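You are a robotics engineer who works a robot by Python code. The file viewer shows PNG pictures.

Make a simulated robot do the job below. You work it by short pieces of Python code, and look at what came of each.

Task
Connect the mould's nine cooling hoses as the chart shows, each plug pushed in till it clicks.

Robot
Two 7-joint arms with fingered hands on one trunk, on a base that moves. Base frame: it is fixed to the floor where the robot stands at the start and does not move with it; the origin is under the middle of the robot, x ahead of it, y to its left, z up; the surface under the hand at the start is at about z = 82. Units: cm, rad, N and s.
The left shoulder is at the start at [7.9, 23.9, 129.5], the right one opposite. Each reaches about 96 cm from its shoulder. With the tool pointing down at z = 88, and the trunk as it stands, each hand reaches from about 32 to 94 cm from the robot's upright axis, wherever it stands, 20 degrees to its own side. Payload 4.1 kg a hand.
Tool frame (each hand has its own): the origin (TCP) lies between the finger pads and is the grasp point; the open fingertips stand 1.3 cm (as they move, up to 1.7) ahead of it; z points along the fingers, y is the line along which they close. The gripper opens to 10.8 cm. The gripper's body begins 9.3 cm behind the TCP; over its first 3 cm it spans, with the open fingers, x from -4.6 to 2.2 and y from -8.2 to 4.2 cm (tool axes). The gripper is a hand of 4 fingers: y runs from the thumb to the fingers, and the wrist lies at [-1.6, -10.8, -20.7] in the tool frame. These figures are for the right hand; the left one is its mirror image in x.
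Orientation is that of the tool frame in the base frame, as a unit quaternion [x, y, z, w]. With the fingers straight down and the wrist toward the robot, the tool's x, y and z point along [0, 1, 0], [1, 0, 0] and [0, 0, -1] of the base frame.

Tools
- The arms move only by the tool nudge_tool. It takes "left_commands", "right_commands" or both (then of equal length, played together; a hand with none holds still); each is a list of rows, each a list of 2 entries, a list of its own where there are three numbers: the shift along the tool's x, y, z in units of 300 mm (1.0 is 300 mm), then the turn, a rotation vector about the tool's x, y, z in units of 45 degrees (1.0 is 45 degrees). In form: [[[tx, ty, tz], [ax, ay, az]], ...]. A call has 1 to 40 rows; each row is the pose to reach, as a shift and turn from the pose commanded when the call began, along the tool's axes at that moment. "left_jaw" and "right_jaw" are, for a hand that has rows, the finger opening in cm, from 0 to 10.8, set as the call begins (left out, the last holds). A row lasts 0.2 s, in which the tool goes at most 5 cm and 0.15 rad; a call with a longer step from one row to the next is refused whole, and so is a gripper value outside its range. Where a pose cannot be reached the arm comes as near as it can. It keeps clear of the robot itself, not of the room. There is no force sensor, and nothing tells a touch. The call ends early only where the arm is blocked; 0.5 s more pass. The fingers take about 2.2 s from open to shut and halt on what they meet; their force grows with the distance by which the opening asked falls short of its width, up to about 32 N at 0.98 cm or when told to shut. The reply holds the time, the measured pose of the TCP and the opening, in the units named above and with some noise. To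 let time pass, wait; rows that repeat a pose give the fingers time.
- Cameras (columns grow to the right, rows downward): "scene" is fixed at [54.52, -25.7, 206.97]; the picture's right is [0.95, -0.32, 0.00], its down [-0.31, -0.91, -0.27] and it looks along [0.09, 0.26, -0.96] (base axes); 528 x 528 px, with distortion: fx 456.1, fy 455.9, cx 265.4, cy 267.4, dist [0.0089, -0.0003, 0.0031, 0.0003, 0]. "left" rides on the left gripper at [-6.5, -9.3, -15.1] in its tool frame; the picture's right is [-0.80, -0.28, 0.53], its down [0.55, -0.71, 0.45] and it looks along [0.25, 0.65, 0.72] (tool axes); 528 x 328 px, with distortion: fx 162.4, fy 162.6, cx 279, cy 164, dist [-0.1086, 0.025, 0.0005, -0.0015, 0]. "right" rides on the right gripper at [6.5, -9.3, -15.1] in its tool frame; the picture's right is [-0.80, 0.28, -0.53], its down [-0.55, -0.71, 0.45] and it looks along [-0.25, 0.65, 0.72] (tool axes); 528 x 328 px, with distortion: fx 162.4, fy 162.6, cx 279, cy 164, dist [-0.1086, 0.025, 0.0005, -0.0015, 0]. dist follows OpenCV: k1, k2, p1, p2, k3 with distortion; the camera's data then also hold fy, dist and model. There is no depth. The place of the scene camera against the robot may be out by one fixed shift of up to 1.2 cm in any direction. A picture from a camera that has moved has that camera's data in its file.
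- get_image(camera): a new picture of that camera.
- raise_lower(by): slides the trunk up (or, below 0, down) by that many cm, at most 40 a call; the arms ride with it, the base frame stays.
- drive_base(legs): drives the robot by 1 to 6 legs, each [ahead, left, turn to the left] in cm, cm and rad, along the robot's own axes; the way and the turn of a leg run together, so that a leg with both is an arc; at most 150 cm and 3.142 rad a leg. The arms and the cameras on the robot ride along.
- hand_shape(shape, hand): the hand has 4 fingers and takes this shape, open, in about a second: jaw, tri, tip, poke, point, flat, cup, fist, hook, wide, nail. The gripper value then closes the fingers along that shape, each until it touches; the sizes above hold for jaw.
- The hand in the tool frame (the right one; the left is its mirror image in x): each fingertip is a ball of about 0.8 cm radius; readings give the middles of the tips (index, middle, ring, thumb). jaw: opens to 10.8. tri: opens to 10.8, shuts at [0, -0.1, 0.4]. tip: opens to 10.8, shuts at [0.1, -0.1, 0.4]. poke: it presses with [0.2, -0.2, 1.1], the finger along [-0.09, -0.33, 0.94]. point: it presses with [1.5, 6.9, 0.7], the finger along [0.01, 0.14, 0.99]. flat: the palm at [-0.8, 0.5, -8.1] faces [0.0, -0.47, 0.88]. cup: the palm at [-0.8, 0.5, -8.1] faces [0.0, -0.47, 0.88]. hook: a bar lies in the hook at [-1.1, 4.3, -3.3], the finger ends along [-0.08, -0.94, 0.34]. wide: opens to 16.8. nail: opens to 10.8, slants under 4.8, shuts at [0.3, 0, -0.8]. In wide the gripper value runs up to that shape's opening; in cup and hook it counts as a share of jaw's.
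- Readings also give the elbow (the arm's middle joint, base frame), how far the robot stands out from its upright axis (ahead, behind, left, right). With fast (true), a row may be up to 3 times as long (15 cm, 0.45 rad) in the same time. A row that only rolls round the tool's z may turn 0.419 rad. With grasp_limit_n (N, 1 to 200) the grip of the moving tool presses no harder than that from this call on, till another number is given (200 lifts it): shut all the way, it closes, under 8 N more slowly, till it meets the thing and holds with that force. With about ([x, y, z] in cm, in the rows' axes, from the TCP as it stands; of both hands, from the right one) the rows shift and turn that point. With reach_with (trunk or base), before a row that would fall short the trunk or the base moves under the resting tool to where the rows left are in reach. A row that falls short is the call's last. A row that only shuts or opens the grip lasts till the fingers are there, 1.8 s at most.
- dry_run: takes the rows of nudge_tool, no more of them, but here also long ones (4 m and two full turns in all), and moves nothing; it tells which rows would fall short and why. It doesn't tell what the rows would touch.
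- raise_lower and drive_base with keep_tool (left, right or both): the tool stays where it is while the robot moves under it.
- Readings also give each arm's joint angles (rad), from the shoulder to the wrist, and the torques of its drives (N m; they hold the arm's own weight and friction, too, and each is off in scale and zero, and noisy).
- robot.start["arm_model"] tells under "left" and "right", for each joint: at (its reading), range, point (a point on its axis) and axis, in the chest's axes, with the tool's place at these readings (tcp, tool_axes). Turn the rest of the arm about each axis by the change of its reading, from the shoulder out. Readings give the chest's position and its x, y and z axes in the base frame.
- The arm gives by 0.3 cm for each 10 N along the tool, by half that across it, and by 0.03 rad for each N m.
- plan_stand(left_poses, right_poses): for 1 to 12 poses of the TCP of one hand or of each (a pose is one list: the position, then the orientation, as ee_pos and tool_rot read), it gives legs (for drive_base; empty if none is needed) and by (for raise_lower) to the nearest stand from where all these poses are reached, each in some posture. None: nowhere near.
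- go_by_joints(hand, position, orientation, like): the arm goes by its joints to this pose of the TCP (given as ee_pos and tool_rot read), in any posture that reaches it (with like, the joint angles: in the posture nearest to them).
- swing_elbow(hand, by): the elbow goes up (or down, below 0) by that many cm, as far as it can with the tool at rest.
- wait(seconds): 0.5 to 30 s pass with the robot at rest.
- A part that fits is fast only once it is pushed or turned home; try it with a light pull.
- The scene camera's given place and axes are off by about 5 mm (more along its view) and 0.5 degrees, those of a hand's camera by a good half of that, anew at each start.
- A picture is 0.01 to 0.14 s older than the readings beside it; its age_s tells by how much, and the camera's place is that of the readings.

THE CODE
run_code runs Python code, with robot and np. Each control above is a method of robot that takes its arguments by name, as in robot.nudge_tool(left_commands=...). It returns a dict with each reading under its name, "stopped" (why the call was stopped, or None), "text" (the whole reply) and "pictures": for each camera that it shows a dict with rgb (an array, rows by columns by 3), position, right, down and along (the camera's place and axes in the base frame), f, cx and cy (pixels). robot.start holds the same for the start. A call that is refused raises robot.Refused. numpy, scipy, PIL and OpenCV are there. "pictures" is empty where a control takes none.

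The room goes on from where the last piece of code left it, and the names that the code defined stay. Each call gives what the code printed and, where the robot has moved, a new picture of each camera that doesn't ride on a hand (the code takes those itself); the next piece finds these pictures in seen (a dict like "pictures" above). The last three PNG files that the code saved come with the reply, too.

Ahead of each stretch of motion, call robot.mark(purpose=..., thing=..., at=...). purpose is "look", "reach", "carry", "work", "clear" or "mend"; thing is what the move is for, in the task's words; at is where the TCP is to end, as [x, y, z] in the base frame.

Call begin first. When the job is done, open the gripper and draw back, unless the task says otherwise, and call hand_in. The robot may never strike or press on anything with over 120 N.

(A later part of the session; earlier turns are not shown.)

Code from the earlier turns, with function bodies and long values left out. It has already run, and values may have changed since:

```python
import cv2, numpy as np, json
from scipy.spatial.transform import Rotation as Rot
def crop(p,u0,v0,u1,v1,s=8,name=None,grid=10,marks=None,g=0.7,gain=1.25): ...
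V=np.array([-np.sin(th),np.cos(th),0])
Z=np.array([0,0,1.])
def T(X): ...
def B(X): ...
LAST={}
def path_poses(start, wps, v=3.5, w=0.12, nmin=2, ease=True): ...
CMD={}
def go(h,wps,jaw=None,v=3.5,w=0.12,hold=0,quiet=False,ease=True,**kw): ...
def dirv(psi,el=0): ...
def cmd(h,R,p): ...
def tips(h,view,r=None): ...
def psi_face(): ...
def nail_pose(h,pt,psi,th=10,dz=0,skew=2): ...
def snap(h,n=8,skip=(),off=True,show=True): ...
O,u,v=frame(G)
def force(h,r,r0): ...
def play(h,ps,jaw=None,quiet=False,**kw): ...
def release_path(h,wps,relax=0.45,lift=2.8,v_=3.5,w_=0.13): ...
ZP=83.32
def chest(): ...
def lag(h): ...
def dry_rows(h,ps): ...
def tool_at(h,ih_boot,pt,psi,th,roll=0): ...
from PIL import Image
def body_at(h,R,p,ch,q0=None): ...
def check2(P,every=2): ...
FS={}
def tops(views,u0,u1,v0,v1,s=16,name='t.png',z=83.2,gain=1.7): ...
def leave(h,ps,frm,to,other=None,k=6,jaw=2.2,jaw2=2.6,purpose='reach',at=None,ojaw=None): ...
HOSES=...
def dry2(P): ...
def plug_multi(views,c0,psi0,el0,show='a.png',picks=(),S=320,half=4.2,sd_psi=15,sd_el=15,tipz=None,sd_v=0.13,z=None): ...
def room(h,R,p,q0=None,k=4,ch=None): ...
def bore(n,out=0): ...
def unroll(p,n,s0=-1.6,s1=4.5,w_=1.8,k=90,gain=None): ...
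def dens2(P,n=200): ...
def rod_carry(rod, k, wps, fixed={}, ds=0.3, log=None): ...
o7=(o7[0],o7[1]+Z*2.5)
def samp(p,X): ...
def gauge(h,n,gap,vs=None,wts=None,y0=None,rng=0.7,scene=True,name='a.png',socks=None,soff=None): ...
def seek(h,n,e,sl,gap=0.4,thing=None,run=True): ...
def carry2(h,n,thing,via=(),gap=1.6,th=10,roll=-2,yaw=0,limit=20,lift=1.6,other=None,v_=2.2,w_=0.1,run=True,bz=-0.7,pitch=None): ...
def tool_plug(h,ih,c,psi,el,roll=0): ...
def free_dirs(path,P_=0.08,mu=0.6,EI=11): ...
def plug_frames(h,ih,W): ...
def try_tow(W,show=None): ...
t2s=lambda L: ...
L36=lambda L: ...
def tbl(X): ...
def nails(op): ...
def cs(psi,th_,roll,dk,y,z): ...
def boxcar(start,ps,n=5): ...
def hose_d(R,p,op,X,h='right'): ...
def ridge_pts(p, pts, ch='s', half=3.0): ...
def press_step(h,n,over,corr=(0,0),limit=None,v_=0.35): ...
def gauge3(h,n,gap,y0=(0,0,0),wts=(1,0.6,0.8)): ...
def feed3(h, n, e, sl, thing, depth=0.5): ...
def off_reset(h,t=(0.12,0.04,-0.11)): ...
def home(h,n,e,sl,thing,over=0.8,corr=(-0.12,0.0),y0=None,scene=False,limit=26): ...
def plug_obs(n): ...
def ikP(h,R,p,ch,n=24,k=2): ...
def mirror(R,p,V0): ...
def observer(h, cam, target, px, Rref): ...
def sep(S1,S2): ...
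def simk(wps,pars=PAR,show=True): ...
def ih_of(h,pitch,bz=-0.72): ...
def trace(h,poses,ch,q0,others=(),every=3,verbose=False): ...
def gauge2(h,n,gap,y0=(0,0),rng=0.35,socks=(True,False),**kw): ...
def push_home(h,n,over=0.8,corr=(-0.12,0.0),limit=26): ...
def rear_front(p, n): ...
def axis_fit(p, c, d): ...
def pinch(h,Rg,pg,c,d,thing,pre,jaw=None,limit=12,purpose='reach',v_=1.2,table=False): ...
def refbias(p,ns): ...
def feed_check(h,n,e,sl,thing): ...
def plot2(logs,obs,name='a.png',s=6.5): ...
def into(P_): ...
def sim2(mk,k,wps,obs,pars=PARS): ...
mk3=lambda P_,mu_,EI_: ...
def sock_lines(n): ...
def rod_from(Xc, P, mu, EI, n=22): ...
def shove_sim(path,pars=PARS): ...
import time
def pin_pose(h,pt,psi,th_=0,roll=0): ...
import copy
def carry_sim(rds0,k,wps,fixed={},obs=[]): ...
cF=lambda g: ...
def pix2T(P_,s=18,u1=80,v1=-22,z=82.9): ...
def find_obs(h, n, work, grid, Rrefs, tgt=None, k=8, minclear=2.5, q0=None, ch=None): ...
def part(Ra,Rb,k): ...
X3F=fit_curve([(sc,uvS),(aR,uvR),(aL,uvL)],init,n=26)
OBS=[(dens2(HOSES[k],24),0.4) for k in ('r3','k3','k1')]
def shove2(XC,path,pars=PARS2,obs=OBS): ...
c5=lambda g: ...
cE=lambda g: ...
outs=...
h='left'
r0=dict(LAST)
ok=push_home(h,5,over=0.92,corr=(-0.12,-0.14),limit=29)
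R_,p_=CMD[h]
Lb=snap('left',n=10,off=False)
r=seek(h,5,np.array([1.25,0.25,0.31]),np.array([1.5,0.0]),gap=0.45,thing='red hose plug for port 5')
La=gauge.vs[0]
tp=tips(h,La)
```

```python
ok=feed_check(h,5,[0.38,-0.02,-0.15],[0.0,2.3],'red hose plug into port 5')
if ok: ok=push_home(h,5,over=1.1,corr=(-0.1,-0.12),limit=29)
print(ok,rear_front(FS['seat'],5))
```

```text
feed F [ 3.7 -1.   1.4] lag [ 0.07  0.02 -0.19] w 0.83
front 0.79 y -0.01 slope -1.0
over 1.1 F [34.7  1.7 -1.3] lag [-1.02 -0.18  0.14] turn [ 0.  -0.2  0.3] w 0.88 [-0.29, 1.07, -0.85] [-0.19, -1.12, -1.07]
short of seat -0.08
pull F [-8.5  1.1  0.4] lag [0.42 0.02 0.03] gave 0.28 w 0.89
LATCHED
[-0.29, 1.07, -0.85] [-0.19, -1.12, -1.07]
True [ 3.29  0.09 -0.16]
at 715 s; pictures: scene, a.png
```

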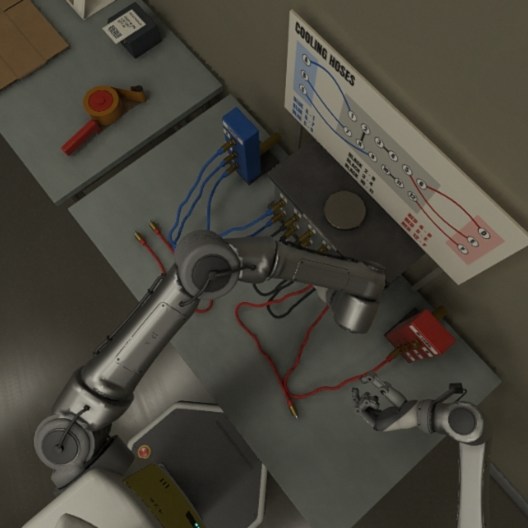

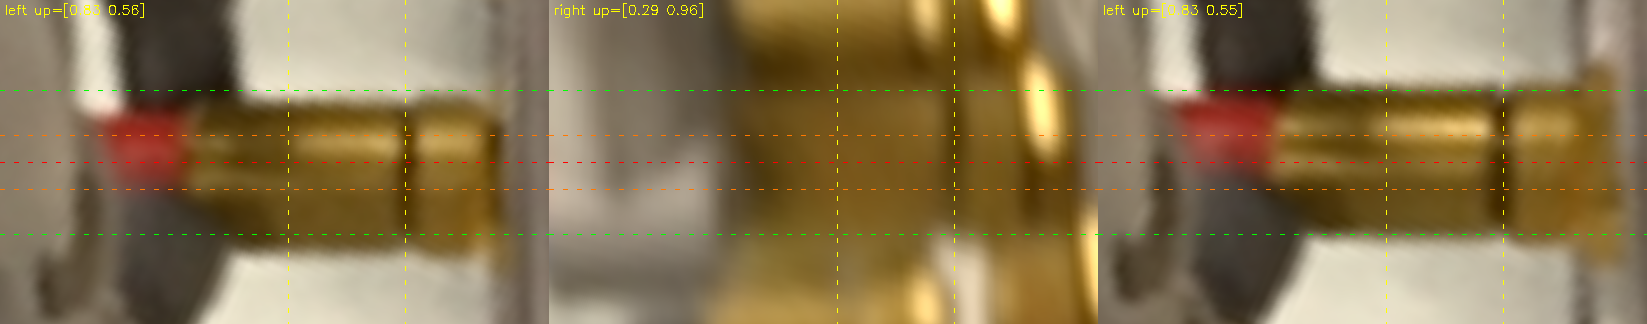

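```python
sc=snap('scene',n=12);aL=snap('left',n=10,off=False);aR=snap('right',n=10,off=False)
tops([sc],32,80,-70,-14,s=18,name='a.png')
Image.fromarray(np.vstack([crop(aL,0,0,528,328,s=2,gain=1.8,grid=50),crop(aR,0,0,528,328,s=2,gain=1.8,grid=50)])).save('b.png')
```

```text
left edges 0 16 mad 0.07 corr [-0.01 -0.1  -0.08] [-1.3  0.8 -0. ] bias [-0.   -0.39]
  right edges 10 6 mad 0.06 corr [0.04 0.19 0.03] [-0.3  1.3 -2. ] bias [ 0.71 -0.08]
at 715 s; pictures: a.png, b.png
```

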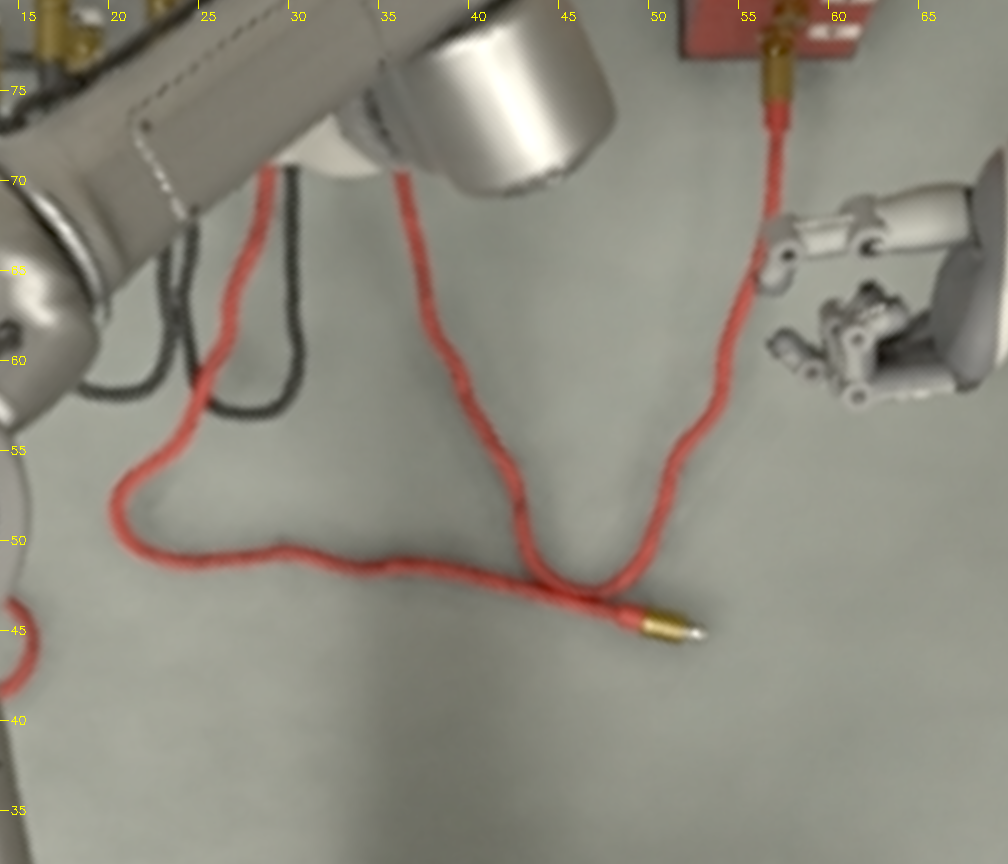

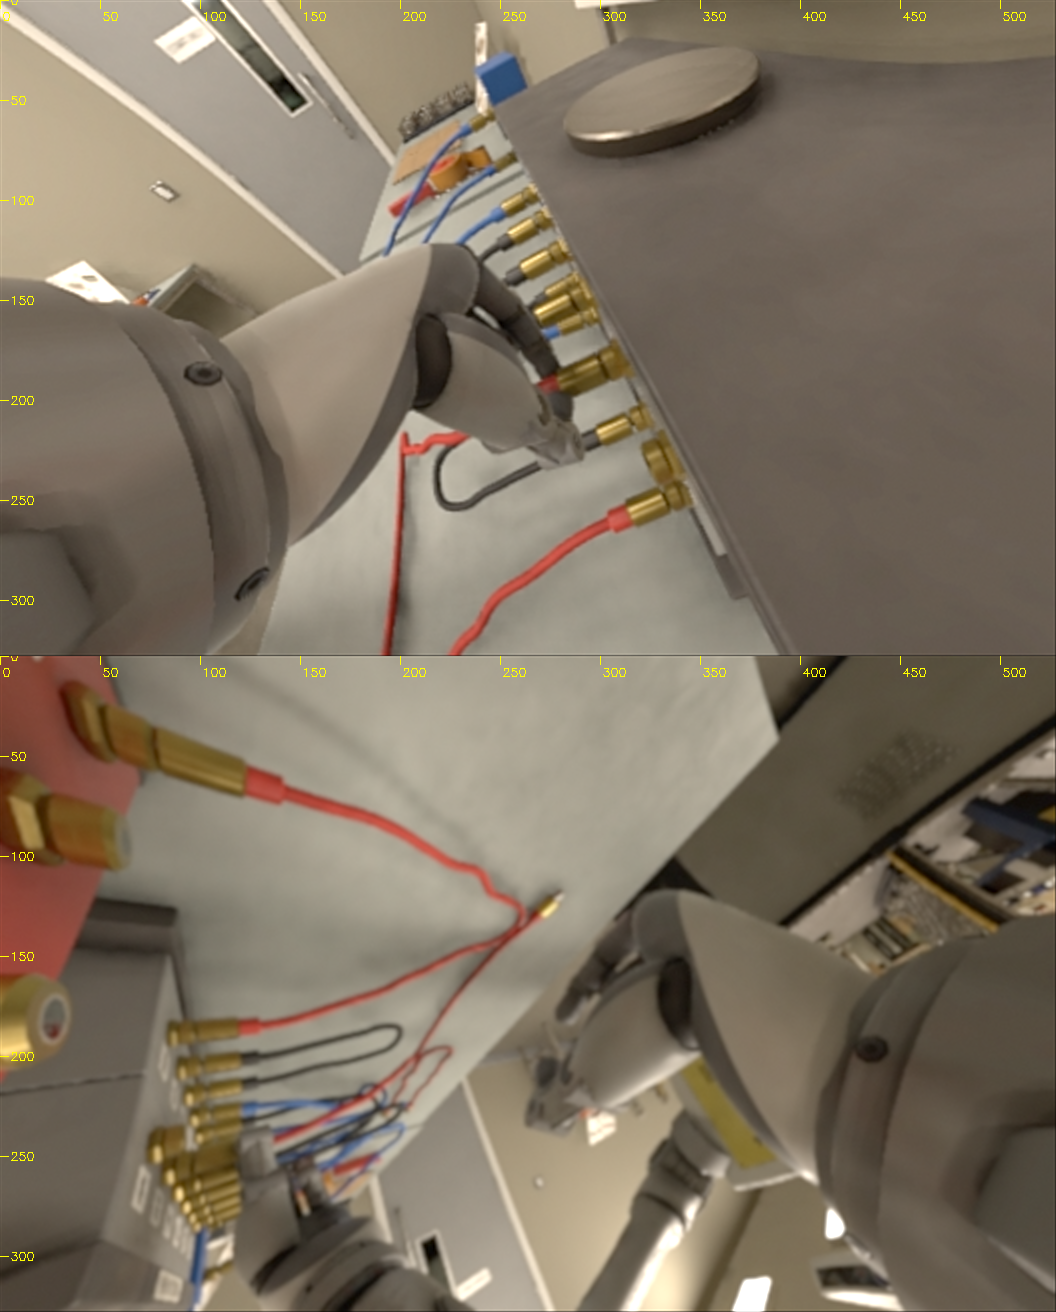

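```python
c2R,p2R,_=plug_multi([sc,aR],B((45.2,-50.9,ZP)),-103,0,show='a.png',z=(ZP,0.05),sd_el=2)
L_=[];ENDS=[]
for wps in ([((45.0,-51,85.2),-103,0,0),((52,-56,90),-72,8,0),((62,-58.5,94),-30,6,0),(cE(1.6),0,0,0),(cE(-1.3),0,0,0)],):
    logs=[]
    for rd0,hold5 in outs:
        rd=copy.deepcopy(rd0);rd.obs=OBS;log=[];o=rod_carry(rd,1,wps,fixed={0:hold5},log=log,ds=0.4);L_.append(log);ENDS.append(rd);print(o[1],o[2])
plot2(L_,[o[0] for o in OBS],s=5,name='b.png');print(ENDS[0].nodes()[::2].round(1))
HOSES['r2']=outs[0][0].nodes()[1:12]
```

```text
plug [  45.14  -50.78   83.34 -101.82    0.      0.12] [22, 22] boot [ 45.54 -48.87  83.34] tip z 83.34 offs [-0.08  0.   -0.06 -0.1 ]
[0.4 1.5 2.6] [ 0.3 -1.5 -2.4]
[0.2 1.2 1.8] [ 0.2 -1.1 -1.6]
[0.3 1.4 2.4] [ 0.3 -1.3 -2.2]
[[ 76.6 -30.9  97.4]
 [ 69.  -31.3  96.9]
 [ 64.5 -32.8  95. ]
 [ 60.7 -35.   92.5]
 [ 57.2 -37.5  89.7]
 [ 53.5 -39.1  86.6]
 [ 51.2 -42.7  84.6]
 [ 53.5 -46.6  86.2]
 [ 57.3 -48.8  88.9]
 [ 60.6 -52.   91. ]
 [ 64.7 -54.2  93.1]
 [ 69.1 -56.3  94.5]
 [ 76.7 -56.7  94.9]]
at 715 s; pictures: a.png, b.png
```

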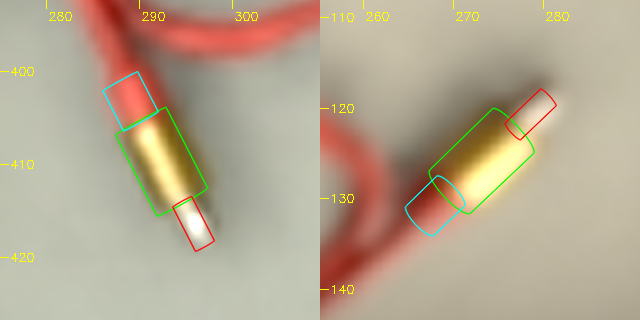

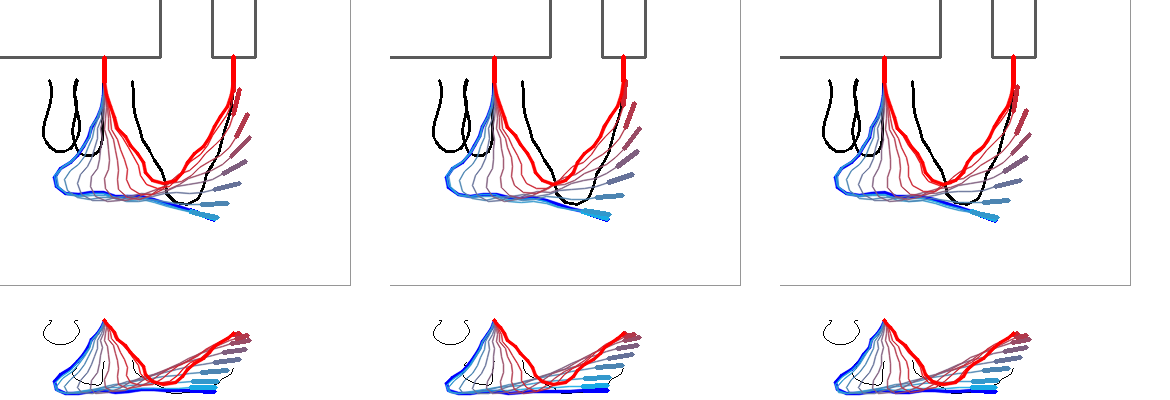

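```python
h='right';d2=dirv(p2R);ihR=ih_of('right',11)
Rg3,pg3=nail_pose(h,c2R-d2*2.0,p2R,11,dz=-0.28,skew=3)
for fw in (0,1.5,2.2,2.8,3.4): print(fw,round(hose_d(Rg3,pg3+d2*fw,2.4,dens2(X3F))-0.4,2))
viaE=[tool_plug(h,ihR,c_,a_,e_) for c_,a_,e_ in [((45.6,-52,87.6),-98,4),((52,-56,91),-70,8),((62,-58.3,94.3),-30,6)]]
workE=[tool_at(h,np.array([0.15,0,-0.7]),T(bore('E',g+4.4)),psi_face(),11,-2) for g in (-1.3,1.6,0.4)]
print([room(h,*w_,k=3) for w_ in workE[:1]])
HOSES['r2b']=ENDS[0].nodes()[1:-1]
refs=[(Rot.from_rotvec(V*a).as_matrix()@o7[0],px) for a in (-0.4,0,0.4) for px in ((450,250),(450,180),(390,250),(390,180))]
t0=time.time();grid=[(a,b_,c) for a in (68,71) for b_ in (-26,-29,-32,-35) for c in (102,104,107)]
OB=find_obs('left','E',[(Rg3,pg3)]+viaE+workE,grid,refs,minclear=2.2,k=6);print(time.time()-t0)
```

```text
0 -0.61
1.5 -0.18
2.2 0.35
2.8 0.88
3.4 1.44
[(0.28, [(2.8, ('dip', 'sE')), (2.8, ('mcp', 'sD')), (2.8, ('wrist', 'sD'))])]
0 err 2.93 cam [ 71. -26. 102.] tcp [ 58.4 -39.3  97.3] turn 95 px (450, 250) sep 3.4 obst 2.7 margin 0.66
1 err 3.17 cam [ 71. -26. 104.] tcp [ 58.3 -39.   98.6] turn 92 px (450, 250) sep 3.2 obst 2.7 margin 0.64
2 err 3.64 cam [ 71. -26. 107.] tcp [ 61.5 -40.3  99. ] turn 87 px (390, 250) sep 2.9 obst 3.6 margin 0.8
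4.013902187347412
at 715 s; pictures: none, as the robot has not moved
```

```python
OE=OB[0];RB=HOSES.pop('r2b')
R_,p_=CMD['left']
psL_=release_path('left',[(part(R_,OE[0],0.2),B((64.5,-32.5,102))),cmd('left',*OE)])
Rr_,pr_=CMD['right']
hover=pg3+d2*2.8+Z*2.6
psR_=path_poses(CMD['right'],[(part(Rr_,Rg3,0.5),B((50,-57,95))),cmd('right',Rg3,hover)],v=3.0,w=0.125)
print(len(psL_),len(psR_))
P={'left':psL_,'right':[CMD['right']]*3+psR_};q=check2(P,every=1);dry2(P)
psN=path_poses(psR_[-1],[cmd('right',Rg3,pg3+d2*2.8),cmd('right',Rg3,pg3)]+[cmd('right',*w_) for w_ in viaE+workE[1:2]],v=2.2,w=0.1)
SL=body_at('left',*OE,chest(),q['left']);trace('right',psN,chest(),q['right'],others=[SL],every=1);dry_rows('right',psR_+psN)
```

```text
19 18
rows 21 margins {'left': np.float64(0.42), 'right': np.float64(0.48)} ik 0.0 {'left': [1.2, 1.0, -1.5, 1.4, -0.5, 1.3, -1.0], 'right': [1.5, 0.5, -1.8, 1.5, -0.9, 1.3, 1.3]}
  arms (6.9, (20, 'thumbIP', 'wrist')) [(1.0, ('l', 'mid', 'p4'), 0), (1.2, ('l', 'dip', 'p5'), 0), (1.5, ('l', 'ring', 'h_k1'), 2), (1.7, ('l', 'pip', 'p4'), 2), (2.1, ('l', 'thumbIP', 'p5'), 2), (2.6, ('l', 'cam', 'top'), 17)]
  dry2: every row is in reach
margin 0.29 ik 0.0 dq 0.12 [((-0.4, 2), ('thumbIP', 'h_r3')), ((2.0, 2), ('thenar', 'h_r3')), ((2.9, 2), ('wrist', 'h_r3')), ((3.2, 2), ('ring', 'h_r3'))] [(3.3, 3)]
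  dry: right hand would fall short: row 29, 30, 31, 32, 33, 34, 35, 36, 37, 38, 39, 40 (row 29: the arm would meet the other arm; short by 1.6 cm and 0.105 rad; the last pose is in reach with the trunk moved by 10.0 cm; with reach_with the robot looks for a place from which the rows are in reach)
at 715 s; pictures: scene
```

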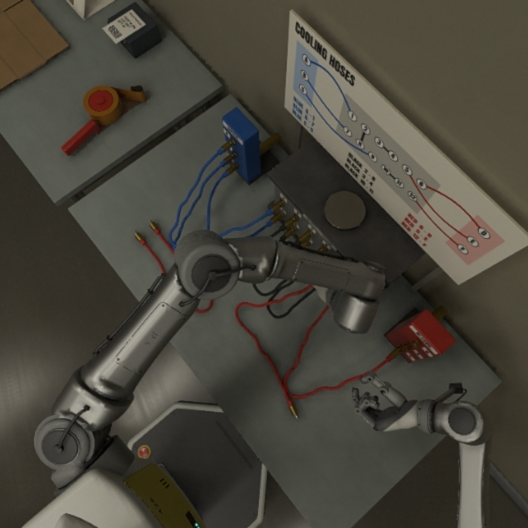

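```python
r=leave('left',psL_,'red hose plug in port 5','red hose plug for E',other=psR_,k=5,at=pg3,jaw=2.1,jaw2=2.1,ojaw=2.4)
aR=snap('right',n=10);aL=snap('left',n=10)
c2R,p2R,_=plug_multi([aR],c2R,p2R,0,show='a.png',z=(ZP,0.03),sd_el=2,sd_v=0.03)
tops([aR,aL],38,58,-60,-40,s=28,name='b.png',z=83.2)
Image.fromarray(np.vstack([crop(aL,0,0,528,328,s=2,gain=1.8,grid=50),crop(aR,0,0,528,328,s=2,gain=1.8,grid=50)])).save('c.png')
```

```text
left t 722.2 T [ 58.33 -39.4   97.27] err [ 0.    0.13 -0.06] [-0.02 -0.01 -0.09] [-3. -6.  0.] w 2.13 tips [-0.25, 1.9, -0.79] [0.01, -1.89, -0.86] 
  q [1.27, 1.03, -1.55, 1.44, -0.5, 1.32, -1.0] tau [22.55, 11.04, 8.97, 0.06, 1.45, 0.33, 0.04] chest z 117.52
right t 722.2 T [ 44.96 -51.95  84.88] err [ 0.07  0.08 -0.02] [ 0.12  0.14 -0.09] [-5. -4.  6.] w 2.41 tips [0.15, 2.0, -0.84] [0.0, -2.04, -0.87] 
  q [1.47, 0.53, -1.73, 1.51, -0.93, 1.37, 1.38] tau [20.46, 4.42, 8.2, -0.48, 1.18, 0.43, -0.21] chest z 117.52
  right no edges
  off [ 0.07  0.08 -0.02] [-5.1 -3.7  5.6]
  left no edges
  off [ 0.    0.13 -0.06] [-3.4 -5.6  0. ]
plug [ 4.5230e+01 -5.1010e+01  8.3320e+01 -1.0037e+02 -1.6000e-01 -2.0000e-02] [9] boot [ 45.58 -49.09  83.33] tip z 83.31 offs [-0.  0.]
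at 722 s; pictures: scene, a.png, b.png, c.png
```

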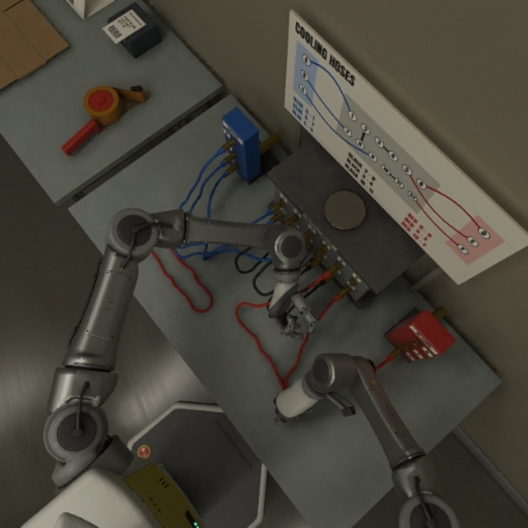

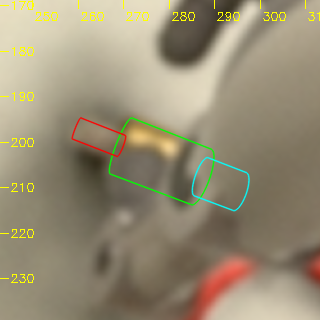

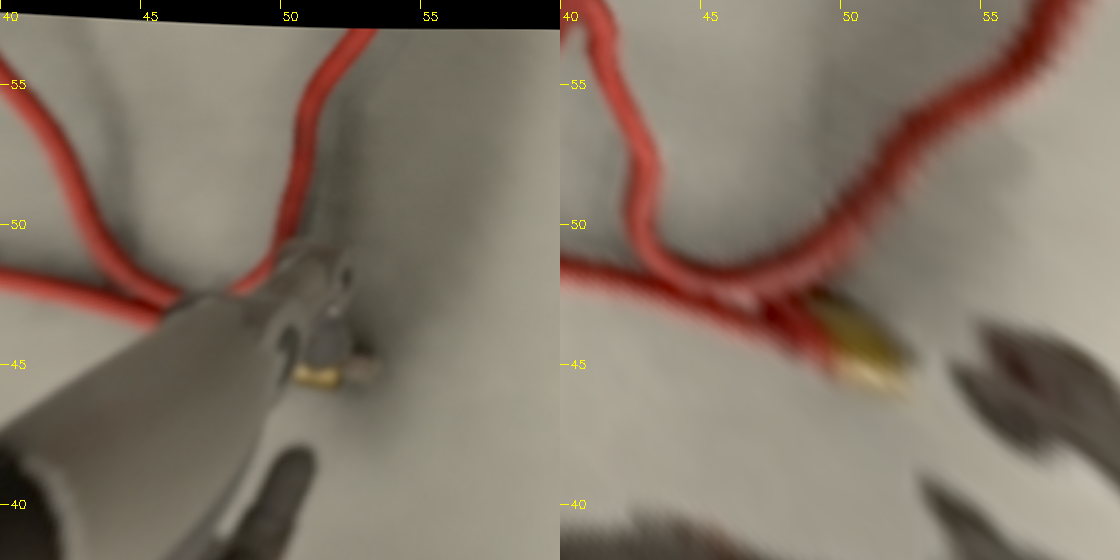

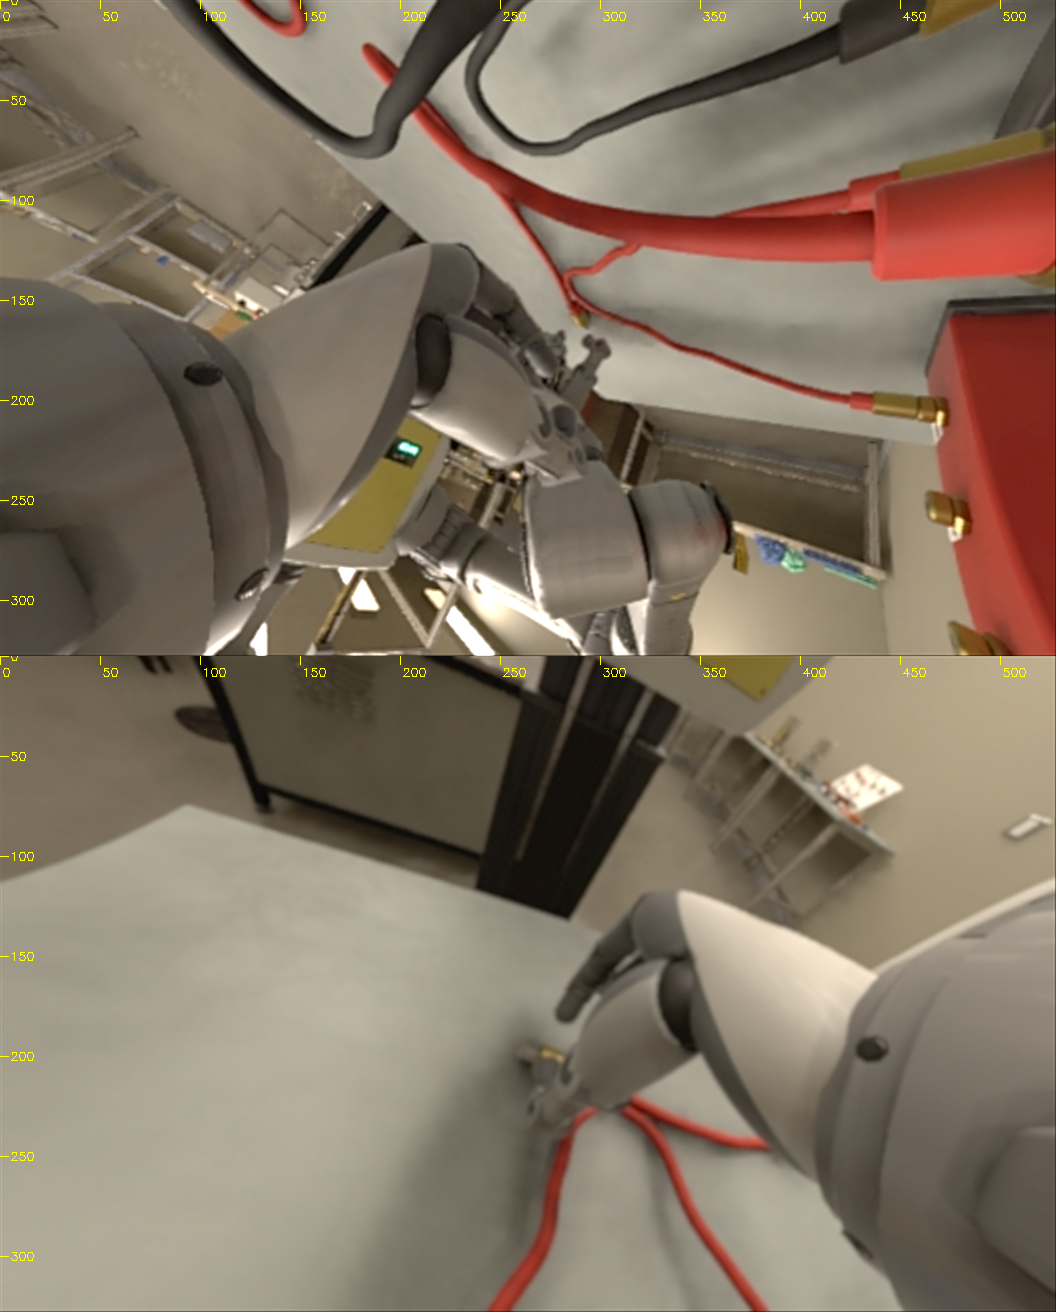

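```python
h='right';c2R=B((45.18,-50.88,ZP));p2R=-101.3;d2=dirv(p2R)
Rg3,pg3=nail_pose(h,c2R-d2*2.0,p2R,11,dz=-0.28,skew=3)
robot.mark(purpose='reach',thing='red hose plug for E',at=pg3.round(1).tolist());r0=dict(LAST)
ps=path_poses(CMD[h],[cmd(h,Rg3,pg3+d2*2.7+Z*0.15)],v=1.2,ease=False);ps+=path_poses(ps[-1],[cmd(h,Rg3,pg3+Z*0.1)],v=0.7,ease=False)
r=play(h,ps);print(force(h,r,r0))
aR=snap('right',n=10);aL=snap('left',n=8,off=False)
c3,p3,_=plug_multi([aR],c2R,p2R,0,show='a.png',z=(ZP,0.03),sd_el=2,sd_v=0.03,S=500)
tops([aR,aL],38,58,-60,-40,s=28,name='b.png',z=83.2)
```

```text
right t 723.7 T [ 45.47 -48.89  82.53] err [ 0.05  0.13 -0.16] [ 0.06  0.14 -0.19] [-5. -1.  0.] w 2.41 tips [0.15, 2.0, -0.84] [0.0, -2.04, -0.87] 
  q [1.44, 0.44, -1.73, 1.41, -0.93, 1.37, 1.35] tau [20.78, 4.96, 8.59, 0.51, 1.11, 0.23, -0.14] chest z 117.52
[0.1 0.3 0.3]
  right no edges
  off [ 0.05  0.13 -0.16] [-4.9 -0.8  0.2]
  left no edges
plug [ 4.5220e+01 -5.0580e+01  8.3320e+01 -1.0221e+02 -2.4000e-01 -6.0000e-02] [22] boot [ 45.63 -48.68  83.33] tip z 83.31 offs [0. 0.]
at 724 s; pictures: scene, a.png, b.png
```

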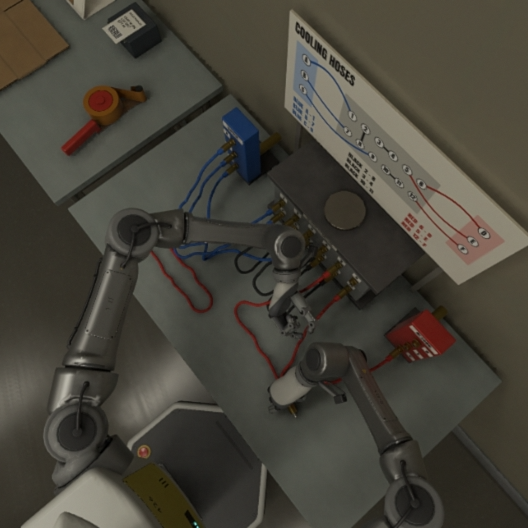

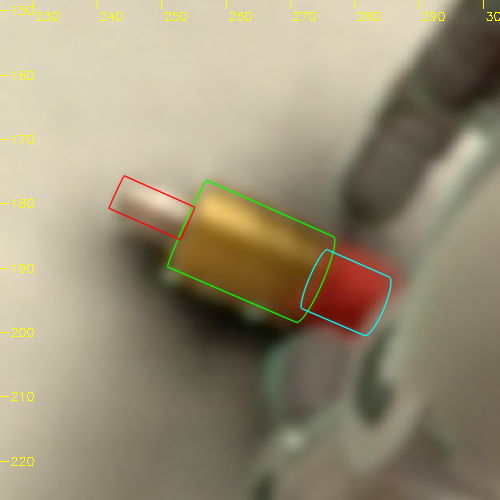

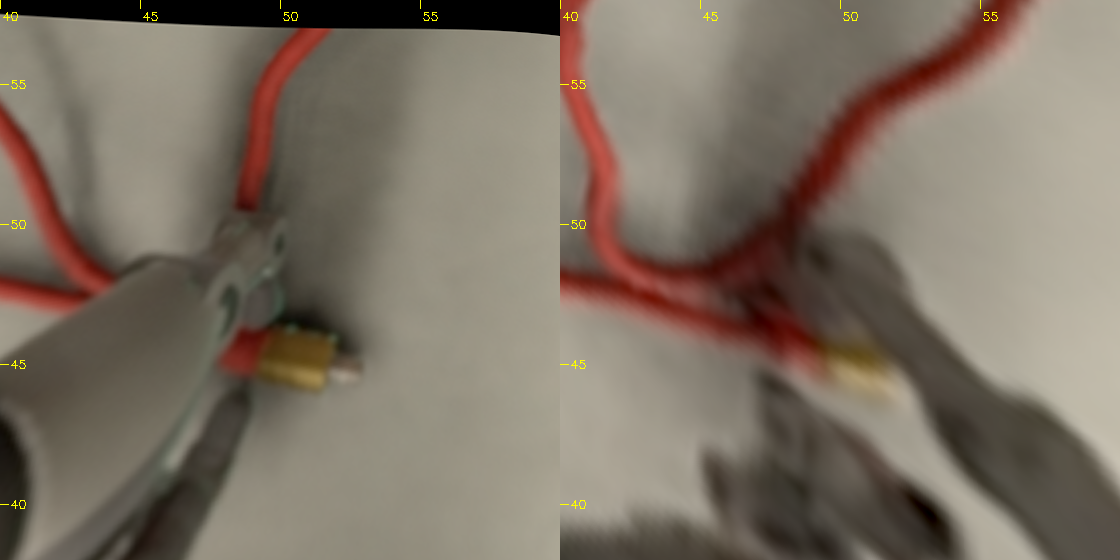

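```python
d2=dirv(p3);Rg3,pg3=nail_pose(h,c3-d2*2.05,p3,11,dz=-0.31,skew=2.5)
robot.mark(purpose='reach',thing='red hose plug for E',at=pg3.round(1).tolist());r0=dict(LAST)
r=go(h,[cmd(h,Rg3,pg3)],v=0.5,ease=False,quiet=True);print(force(h,r,r0));a=snap(h,n=6,off=False,show=False);print(T(a['tool'][1]-pg3).round(2))
r=play(h,[CMD[h]],jaw=0,grasp_limit_n=12,quiet=True);print('w',r[h+'_gripper_width'],r[h+'_fingertips'][0],r[h+'_fingertips'][3],force(h,r,r0))
b=snap(h,n=6,off=False,show=False);Image.fromarray(np.hstack([crop(p,233,160,303,230,s=8,gain=2.1,g=0.8) for p in (a,b)])).save('a.png')
```

```text
[ 0.1 -0.2  0.1]
[-0.08 -0.19  0.08]
w 0.49 [0.26, 1.08, -0.63] [0.23, -1.2, -0.78] [-0.  -0.3 -1.4]
at 726 s; pictures: scene, a.png
```

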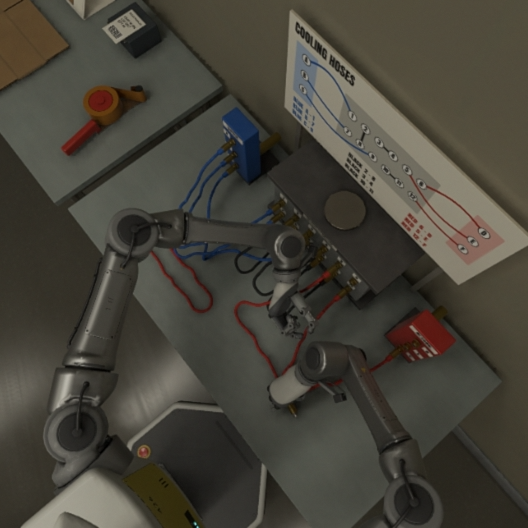

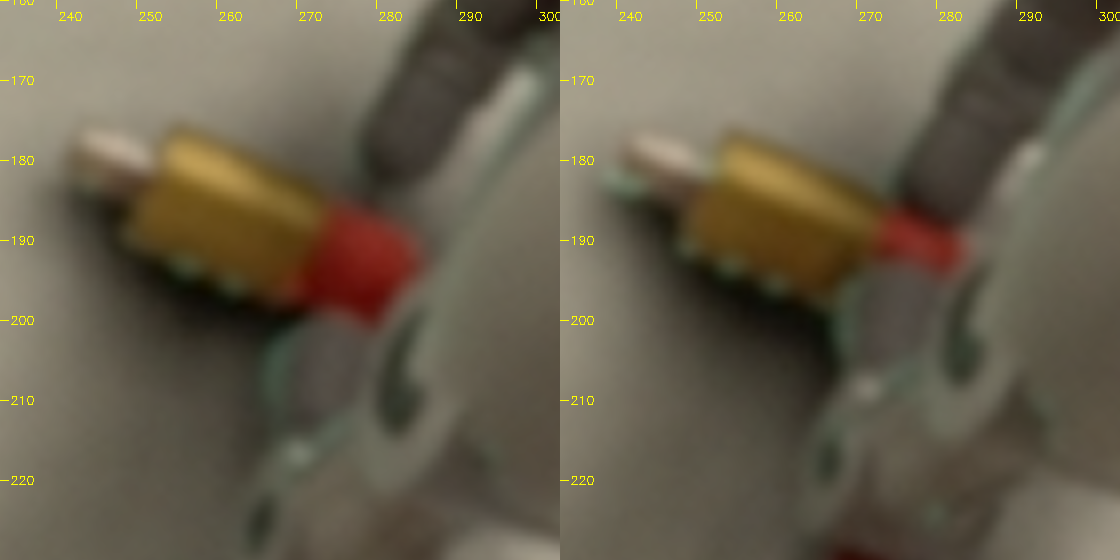

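```python
viaE=[cmd(h,*tool_plug(h,ihR,c_,a_,e_)) for c_,a_,e_ in [((45.4,-52.5,87.8),-98,4),((52,-57,91.2),-70,7),((62,-58.6,94.3),-30,5)]]
ps=carry2(h,'E','red hose plug for E',viaE,gap=1.6,th=11,roll=-2,yaw=0,lift=1.6,run=False);q=check2({'right':ps,'left':[CMD['left']]},every=1)
```

```text
rows 23 margin 0.24 ik err 0.0 q end [1.87, 0.39, -1.98, 1.17, -1.48, 1.59, -0.48]
   [(-0.0, ('thumbIP', 'h_r3'), 0), (1.6, ('dip', 'table'), 0), (1.7, ('mid', 'table'), 0), (1.8, ('ring', 'table'), 0), (2.9, ('thenar', 'h_r3'), 0), (3.3, ('wrist', 'other thumbIP'), 0), (3.5, ('pip', 'table'), 0)]
  dry: every row is in reach
rows 23 margins {'right': np.float64(0.24), 'left': np.float64(0.65)} ik 0.0 {'right': [1.9, 0.4, -2.0, 1.2, -1.5, 1.6, -0.5], 'left': [1.2, 1.0, -1.5, 1.4, -0.5, 1.4, -1.0]}
  arms (3.3, (0, 'thumbIP', 'wrist')) [(-0.0, ('r', 'thumbIP', 'h_r3'), 0), (1.6, ('r', 'dip', 'table'), 0), (1.7, ('r', 'mid', 'table'), 0), (1.8, ('r', 'ring', 'table'), 0), (2.6, ('l', 'cam', 'top'), 0), (2.6, ('l', 'w6', 'h_k1'), 22)]
at 726 s; pictures: scene
```

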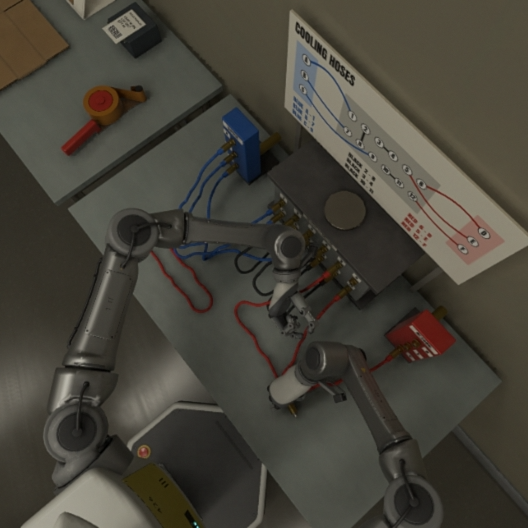

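```python
viaE[0]=cmd(h,*tool_plug(h,ihR,(44.6,-52.3,87.8),-99,4))
r=carry2(h,'E','red hose plug for E',viaE,gap=1.6,th=11,roll=-2,yaw=0,lift=1.3)
e,sl=gauge2(h,'E',1.6,rng=0.9,socks=(True,True))
Image.fromarray(np.vstack([crop(p,0,0,528,328,s=2,gain=1.8,grid=50) for p in gauge.vs])).save('c.png')
tp=tips(h,gauge.vs[0]);print('nails mid',T((tp[0]+tp[1])/2-bore('E')).round(2))
```

```text
w 0.28 [0.42, 1.16, -0.72] [0.1, -1.16, -0.85]
  off [ 0.16  0.14 -0.07] [-1.4 -1.7  1.8]
   right [ 0.84 -0.55] sock 0.0 [0.22 0.25] | front 2.62 y -0.26 slope -7 tip -0.42 [0.31 0.31]
   left [ 0.22 -0.98] sock 0.4 [0.3  0.35] | front 2.58 y -0.1 slope -5 tip -0.21 [0.26 0.19]
  GAUGE tip gap,left,up [ 1.3  -0.42  0.13] heading,el [-5.9  3.8] resid [0. 0.] w 0.28
nails mid [-5.8  -0.03  0.19]
at 732 s; pictures: scene, a.png, b.png, c.png
```

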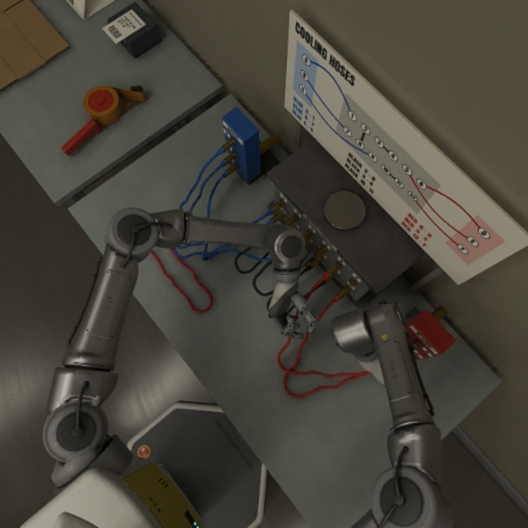

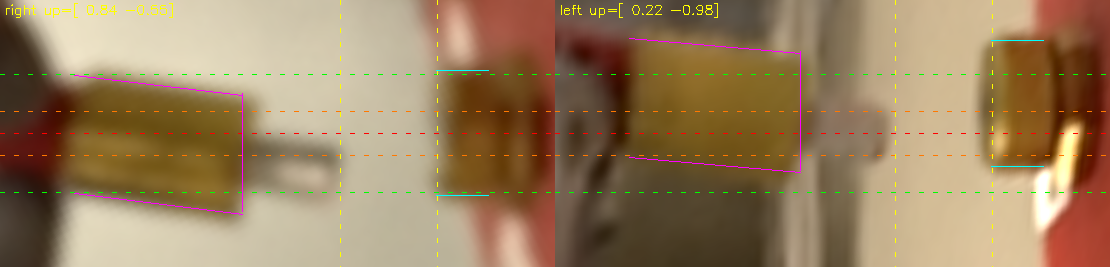

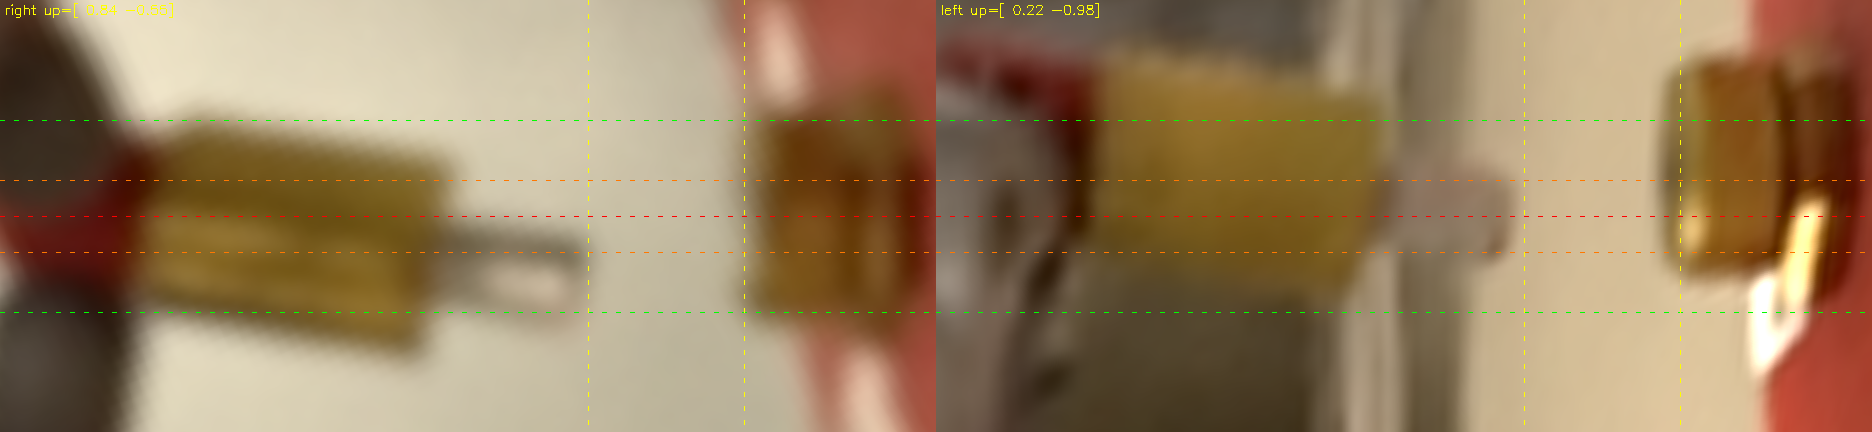

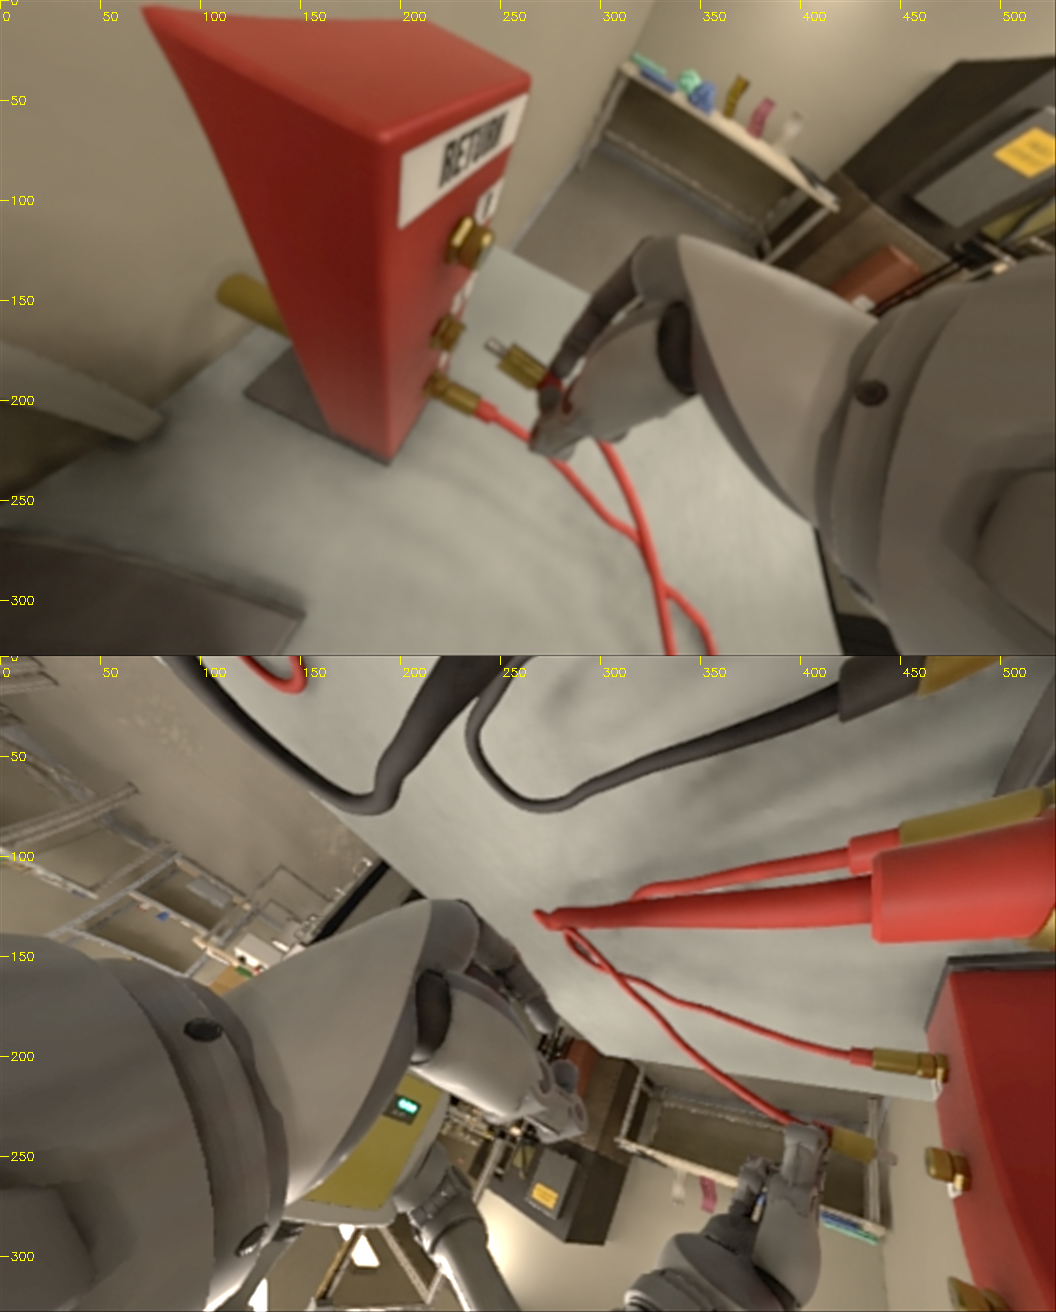

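```python
r=seek(h,'E',np.array([1.3,-0.49,0.34]),np.array([-6.0,3.0]),gap=0.45,thing='red hose plug for E');print(LAST[h+'_fingertips'][0],LAST[h+'_fingertips'][3])
e,sl=gauge2(h,'E',0.45,y0=(0,0.4),rng=0.4,socks=(True,True))
tp=tips(h,gauge.vs[0]);print('nails mid',T((tp[0]+tp[1])/2-bore('E')).round(2))
```

```text
seat clear [(2.18, 'mcp', 'sD'), (2.43, 'wrist', 'sD'), (2.44, 'dip', 'sE')] (0.42, [(2.2, ('mcp', 'sD')), (2.4, ('dip', 'sE'))])
[0.28, 1.08, -0.73] [0.19, -1.22, -0.81]
  off [-0.02  0.1  -0.01] [-6.1  8.7  7.6]
   right [ 0.82 -0.57] sock -0.02 [0.21 0.28] | front 1.87 y -0.08 slope -4 tip -0.17 [0.31 0.29]
   left [ 0.22 -0.98] sock 0.4 [0.29 0.35] | front 1.75 y -0.12 slope -7 tip -0.28 [0.24 0.23]
  GAUGE tip gap,left,up [ 0.57 -0.01  0.28] heading,el [0.1 7.2] resid [-0. -0.] w 0.24
nails mid [-5.19  0.03  0.13]
at 734 s; pictures: scene, a.png, b.png
```

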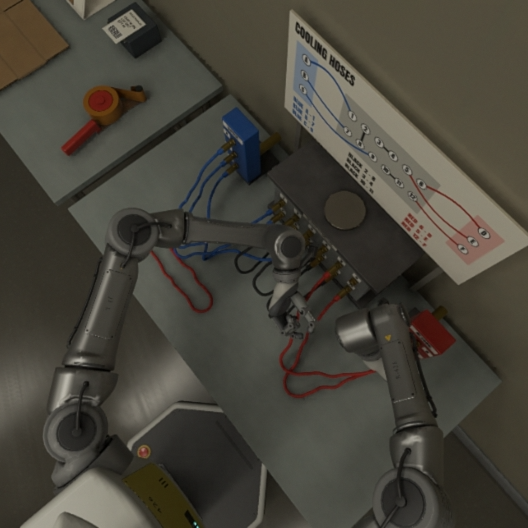

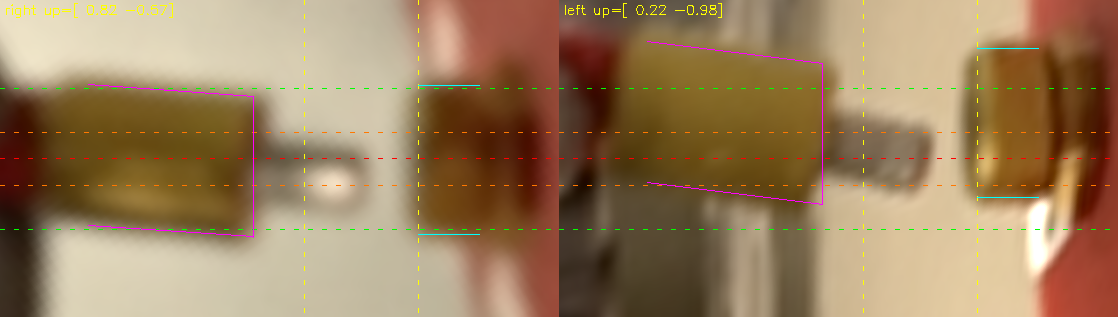

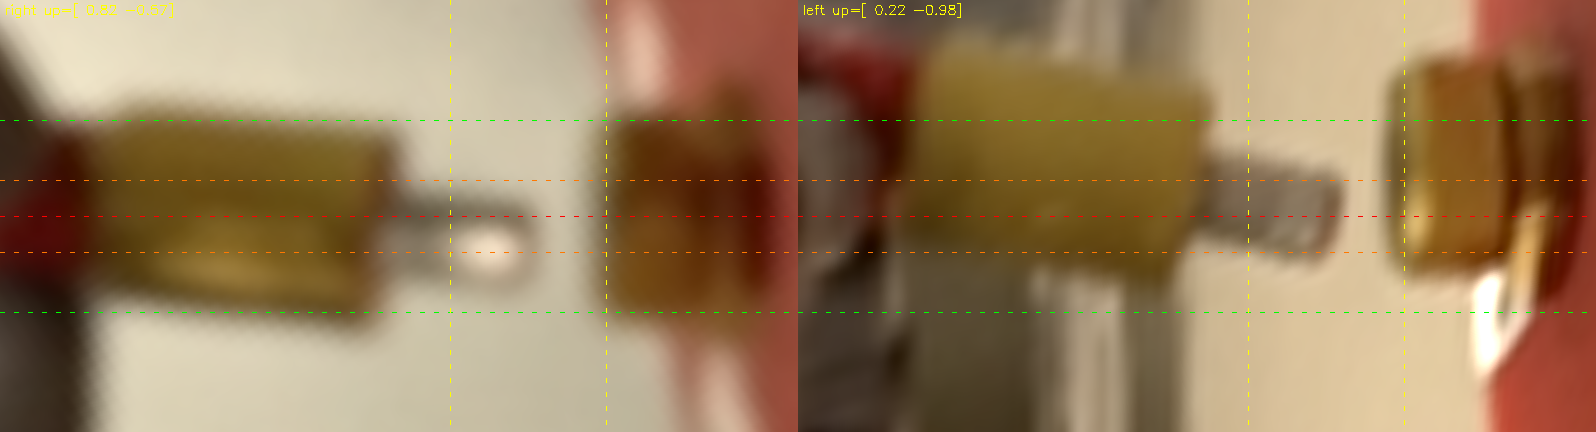

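```python
F=feed3(h,'E',np.array([0.55,0.0,0.46]),np.array([0.5,10.0]),'red hose plug into E',0.72)
aR=snap(h,n=10,off=False);aL=snap('left',n=14,off=False);print(LAST[h+'_fingertips'][0],LAST[h+'_fingertips'][3])
tp=tips(h,aR);print('nails mid',T((tp[0]+tp[1])/2-bore('E')).round(2))
Image.fromarray(np.hstack([unroll(p,'E',s1=5.5,k=120) for p in (aR,aL)])).save('a.png')
```

```text
feed F [ 8.   0.7 -0.1] lag [-0.19  0.03 -0.06] w 0.28
  right edges 0 16 mad 0.06 corr [-0.06  0.04  0.09] [-0.3 -0.2 -0.4] bias [ 0.   -0.77]
  left no edges
[0.16, 1.16, -0.66] [0.22, -1.09, -0.82]
nails mid [-4.06  0.06  0.24]
at 736 s; pictures: scene, a.png
```

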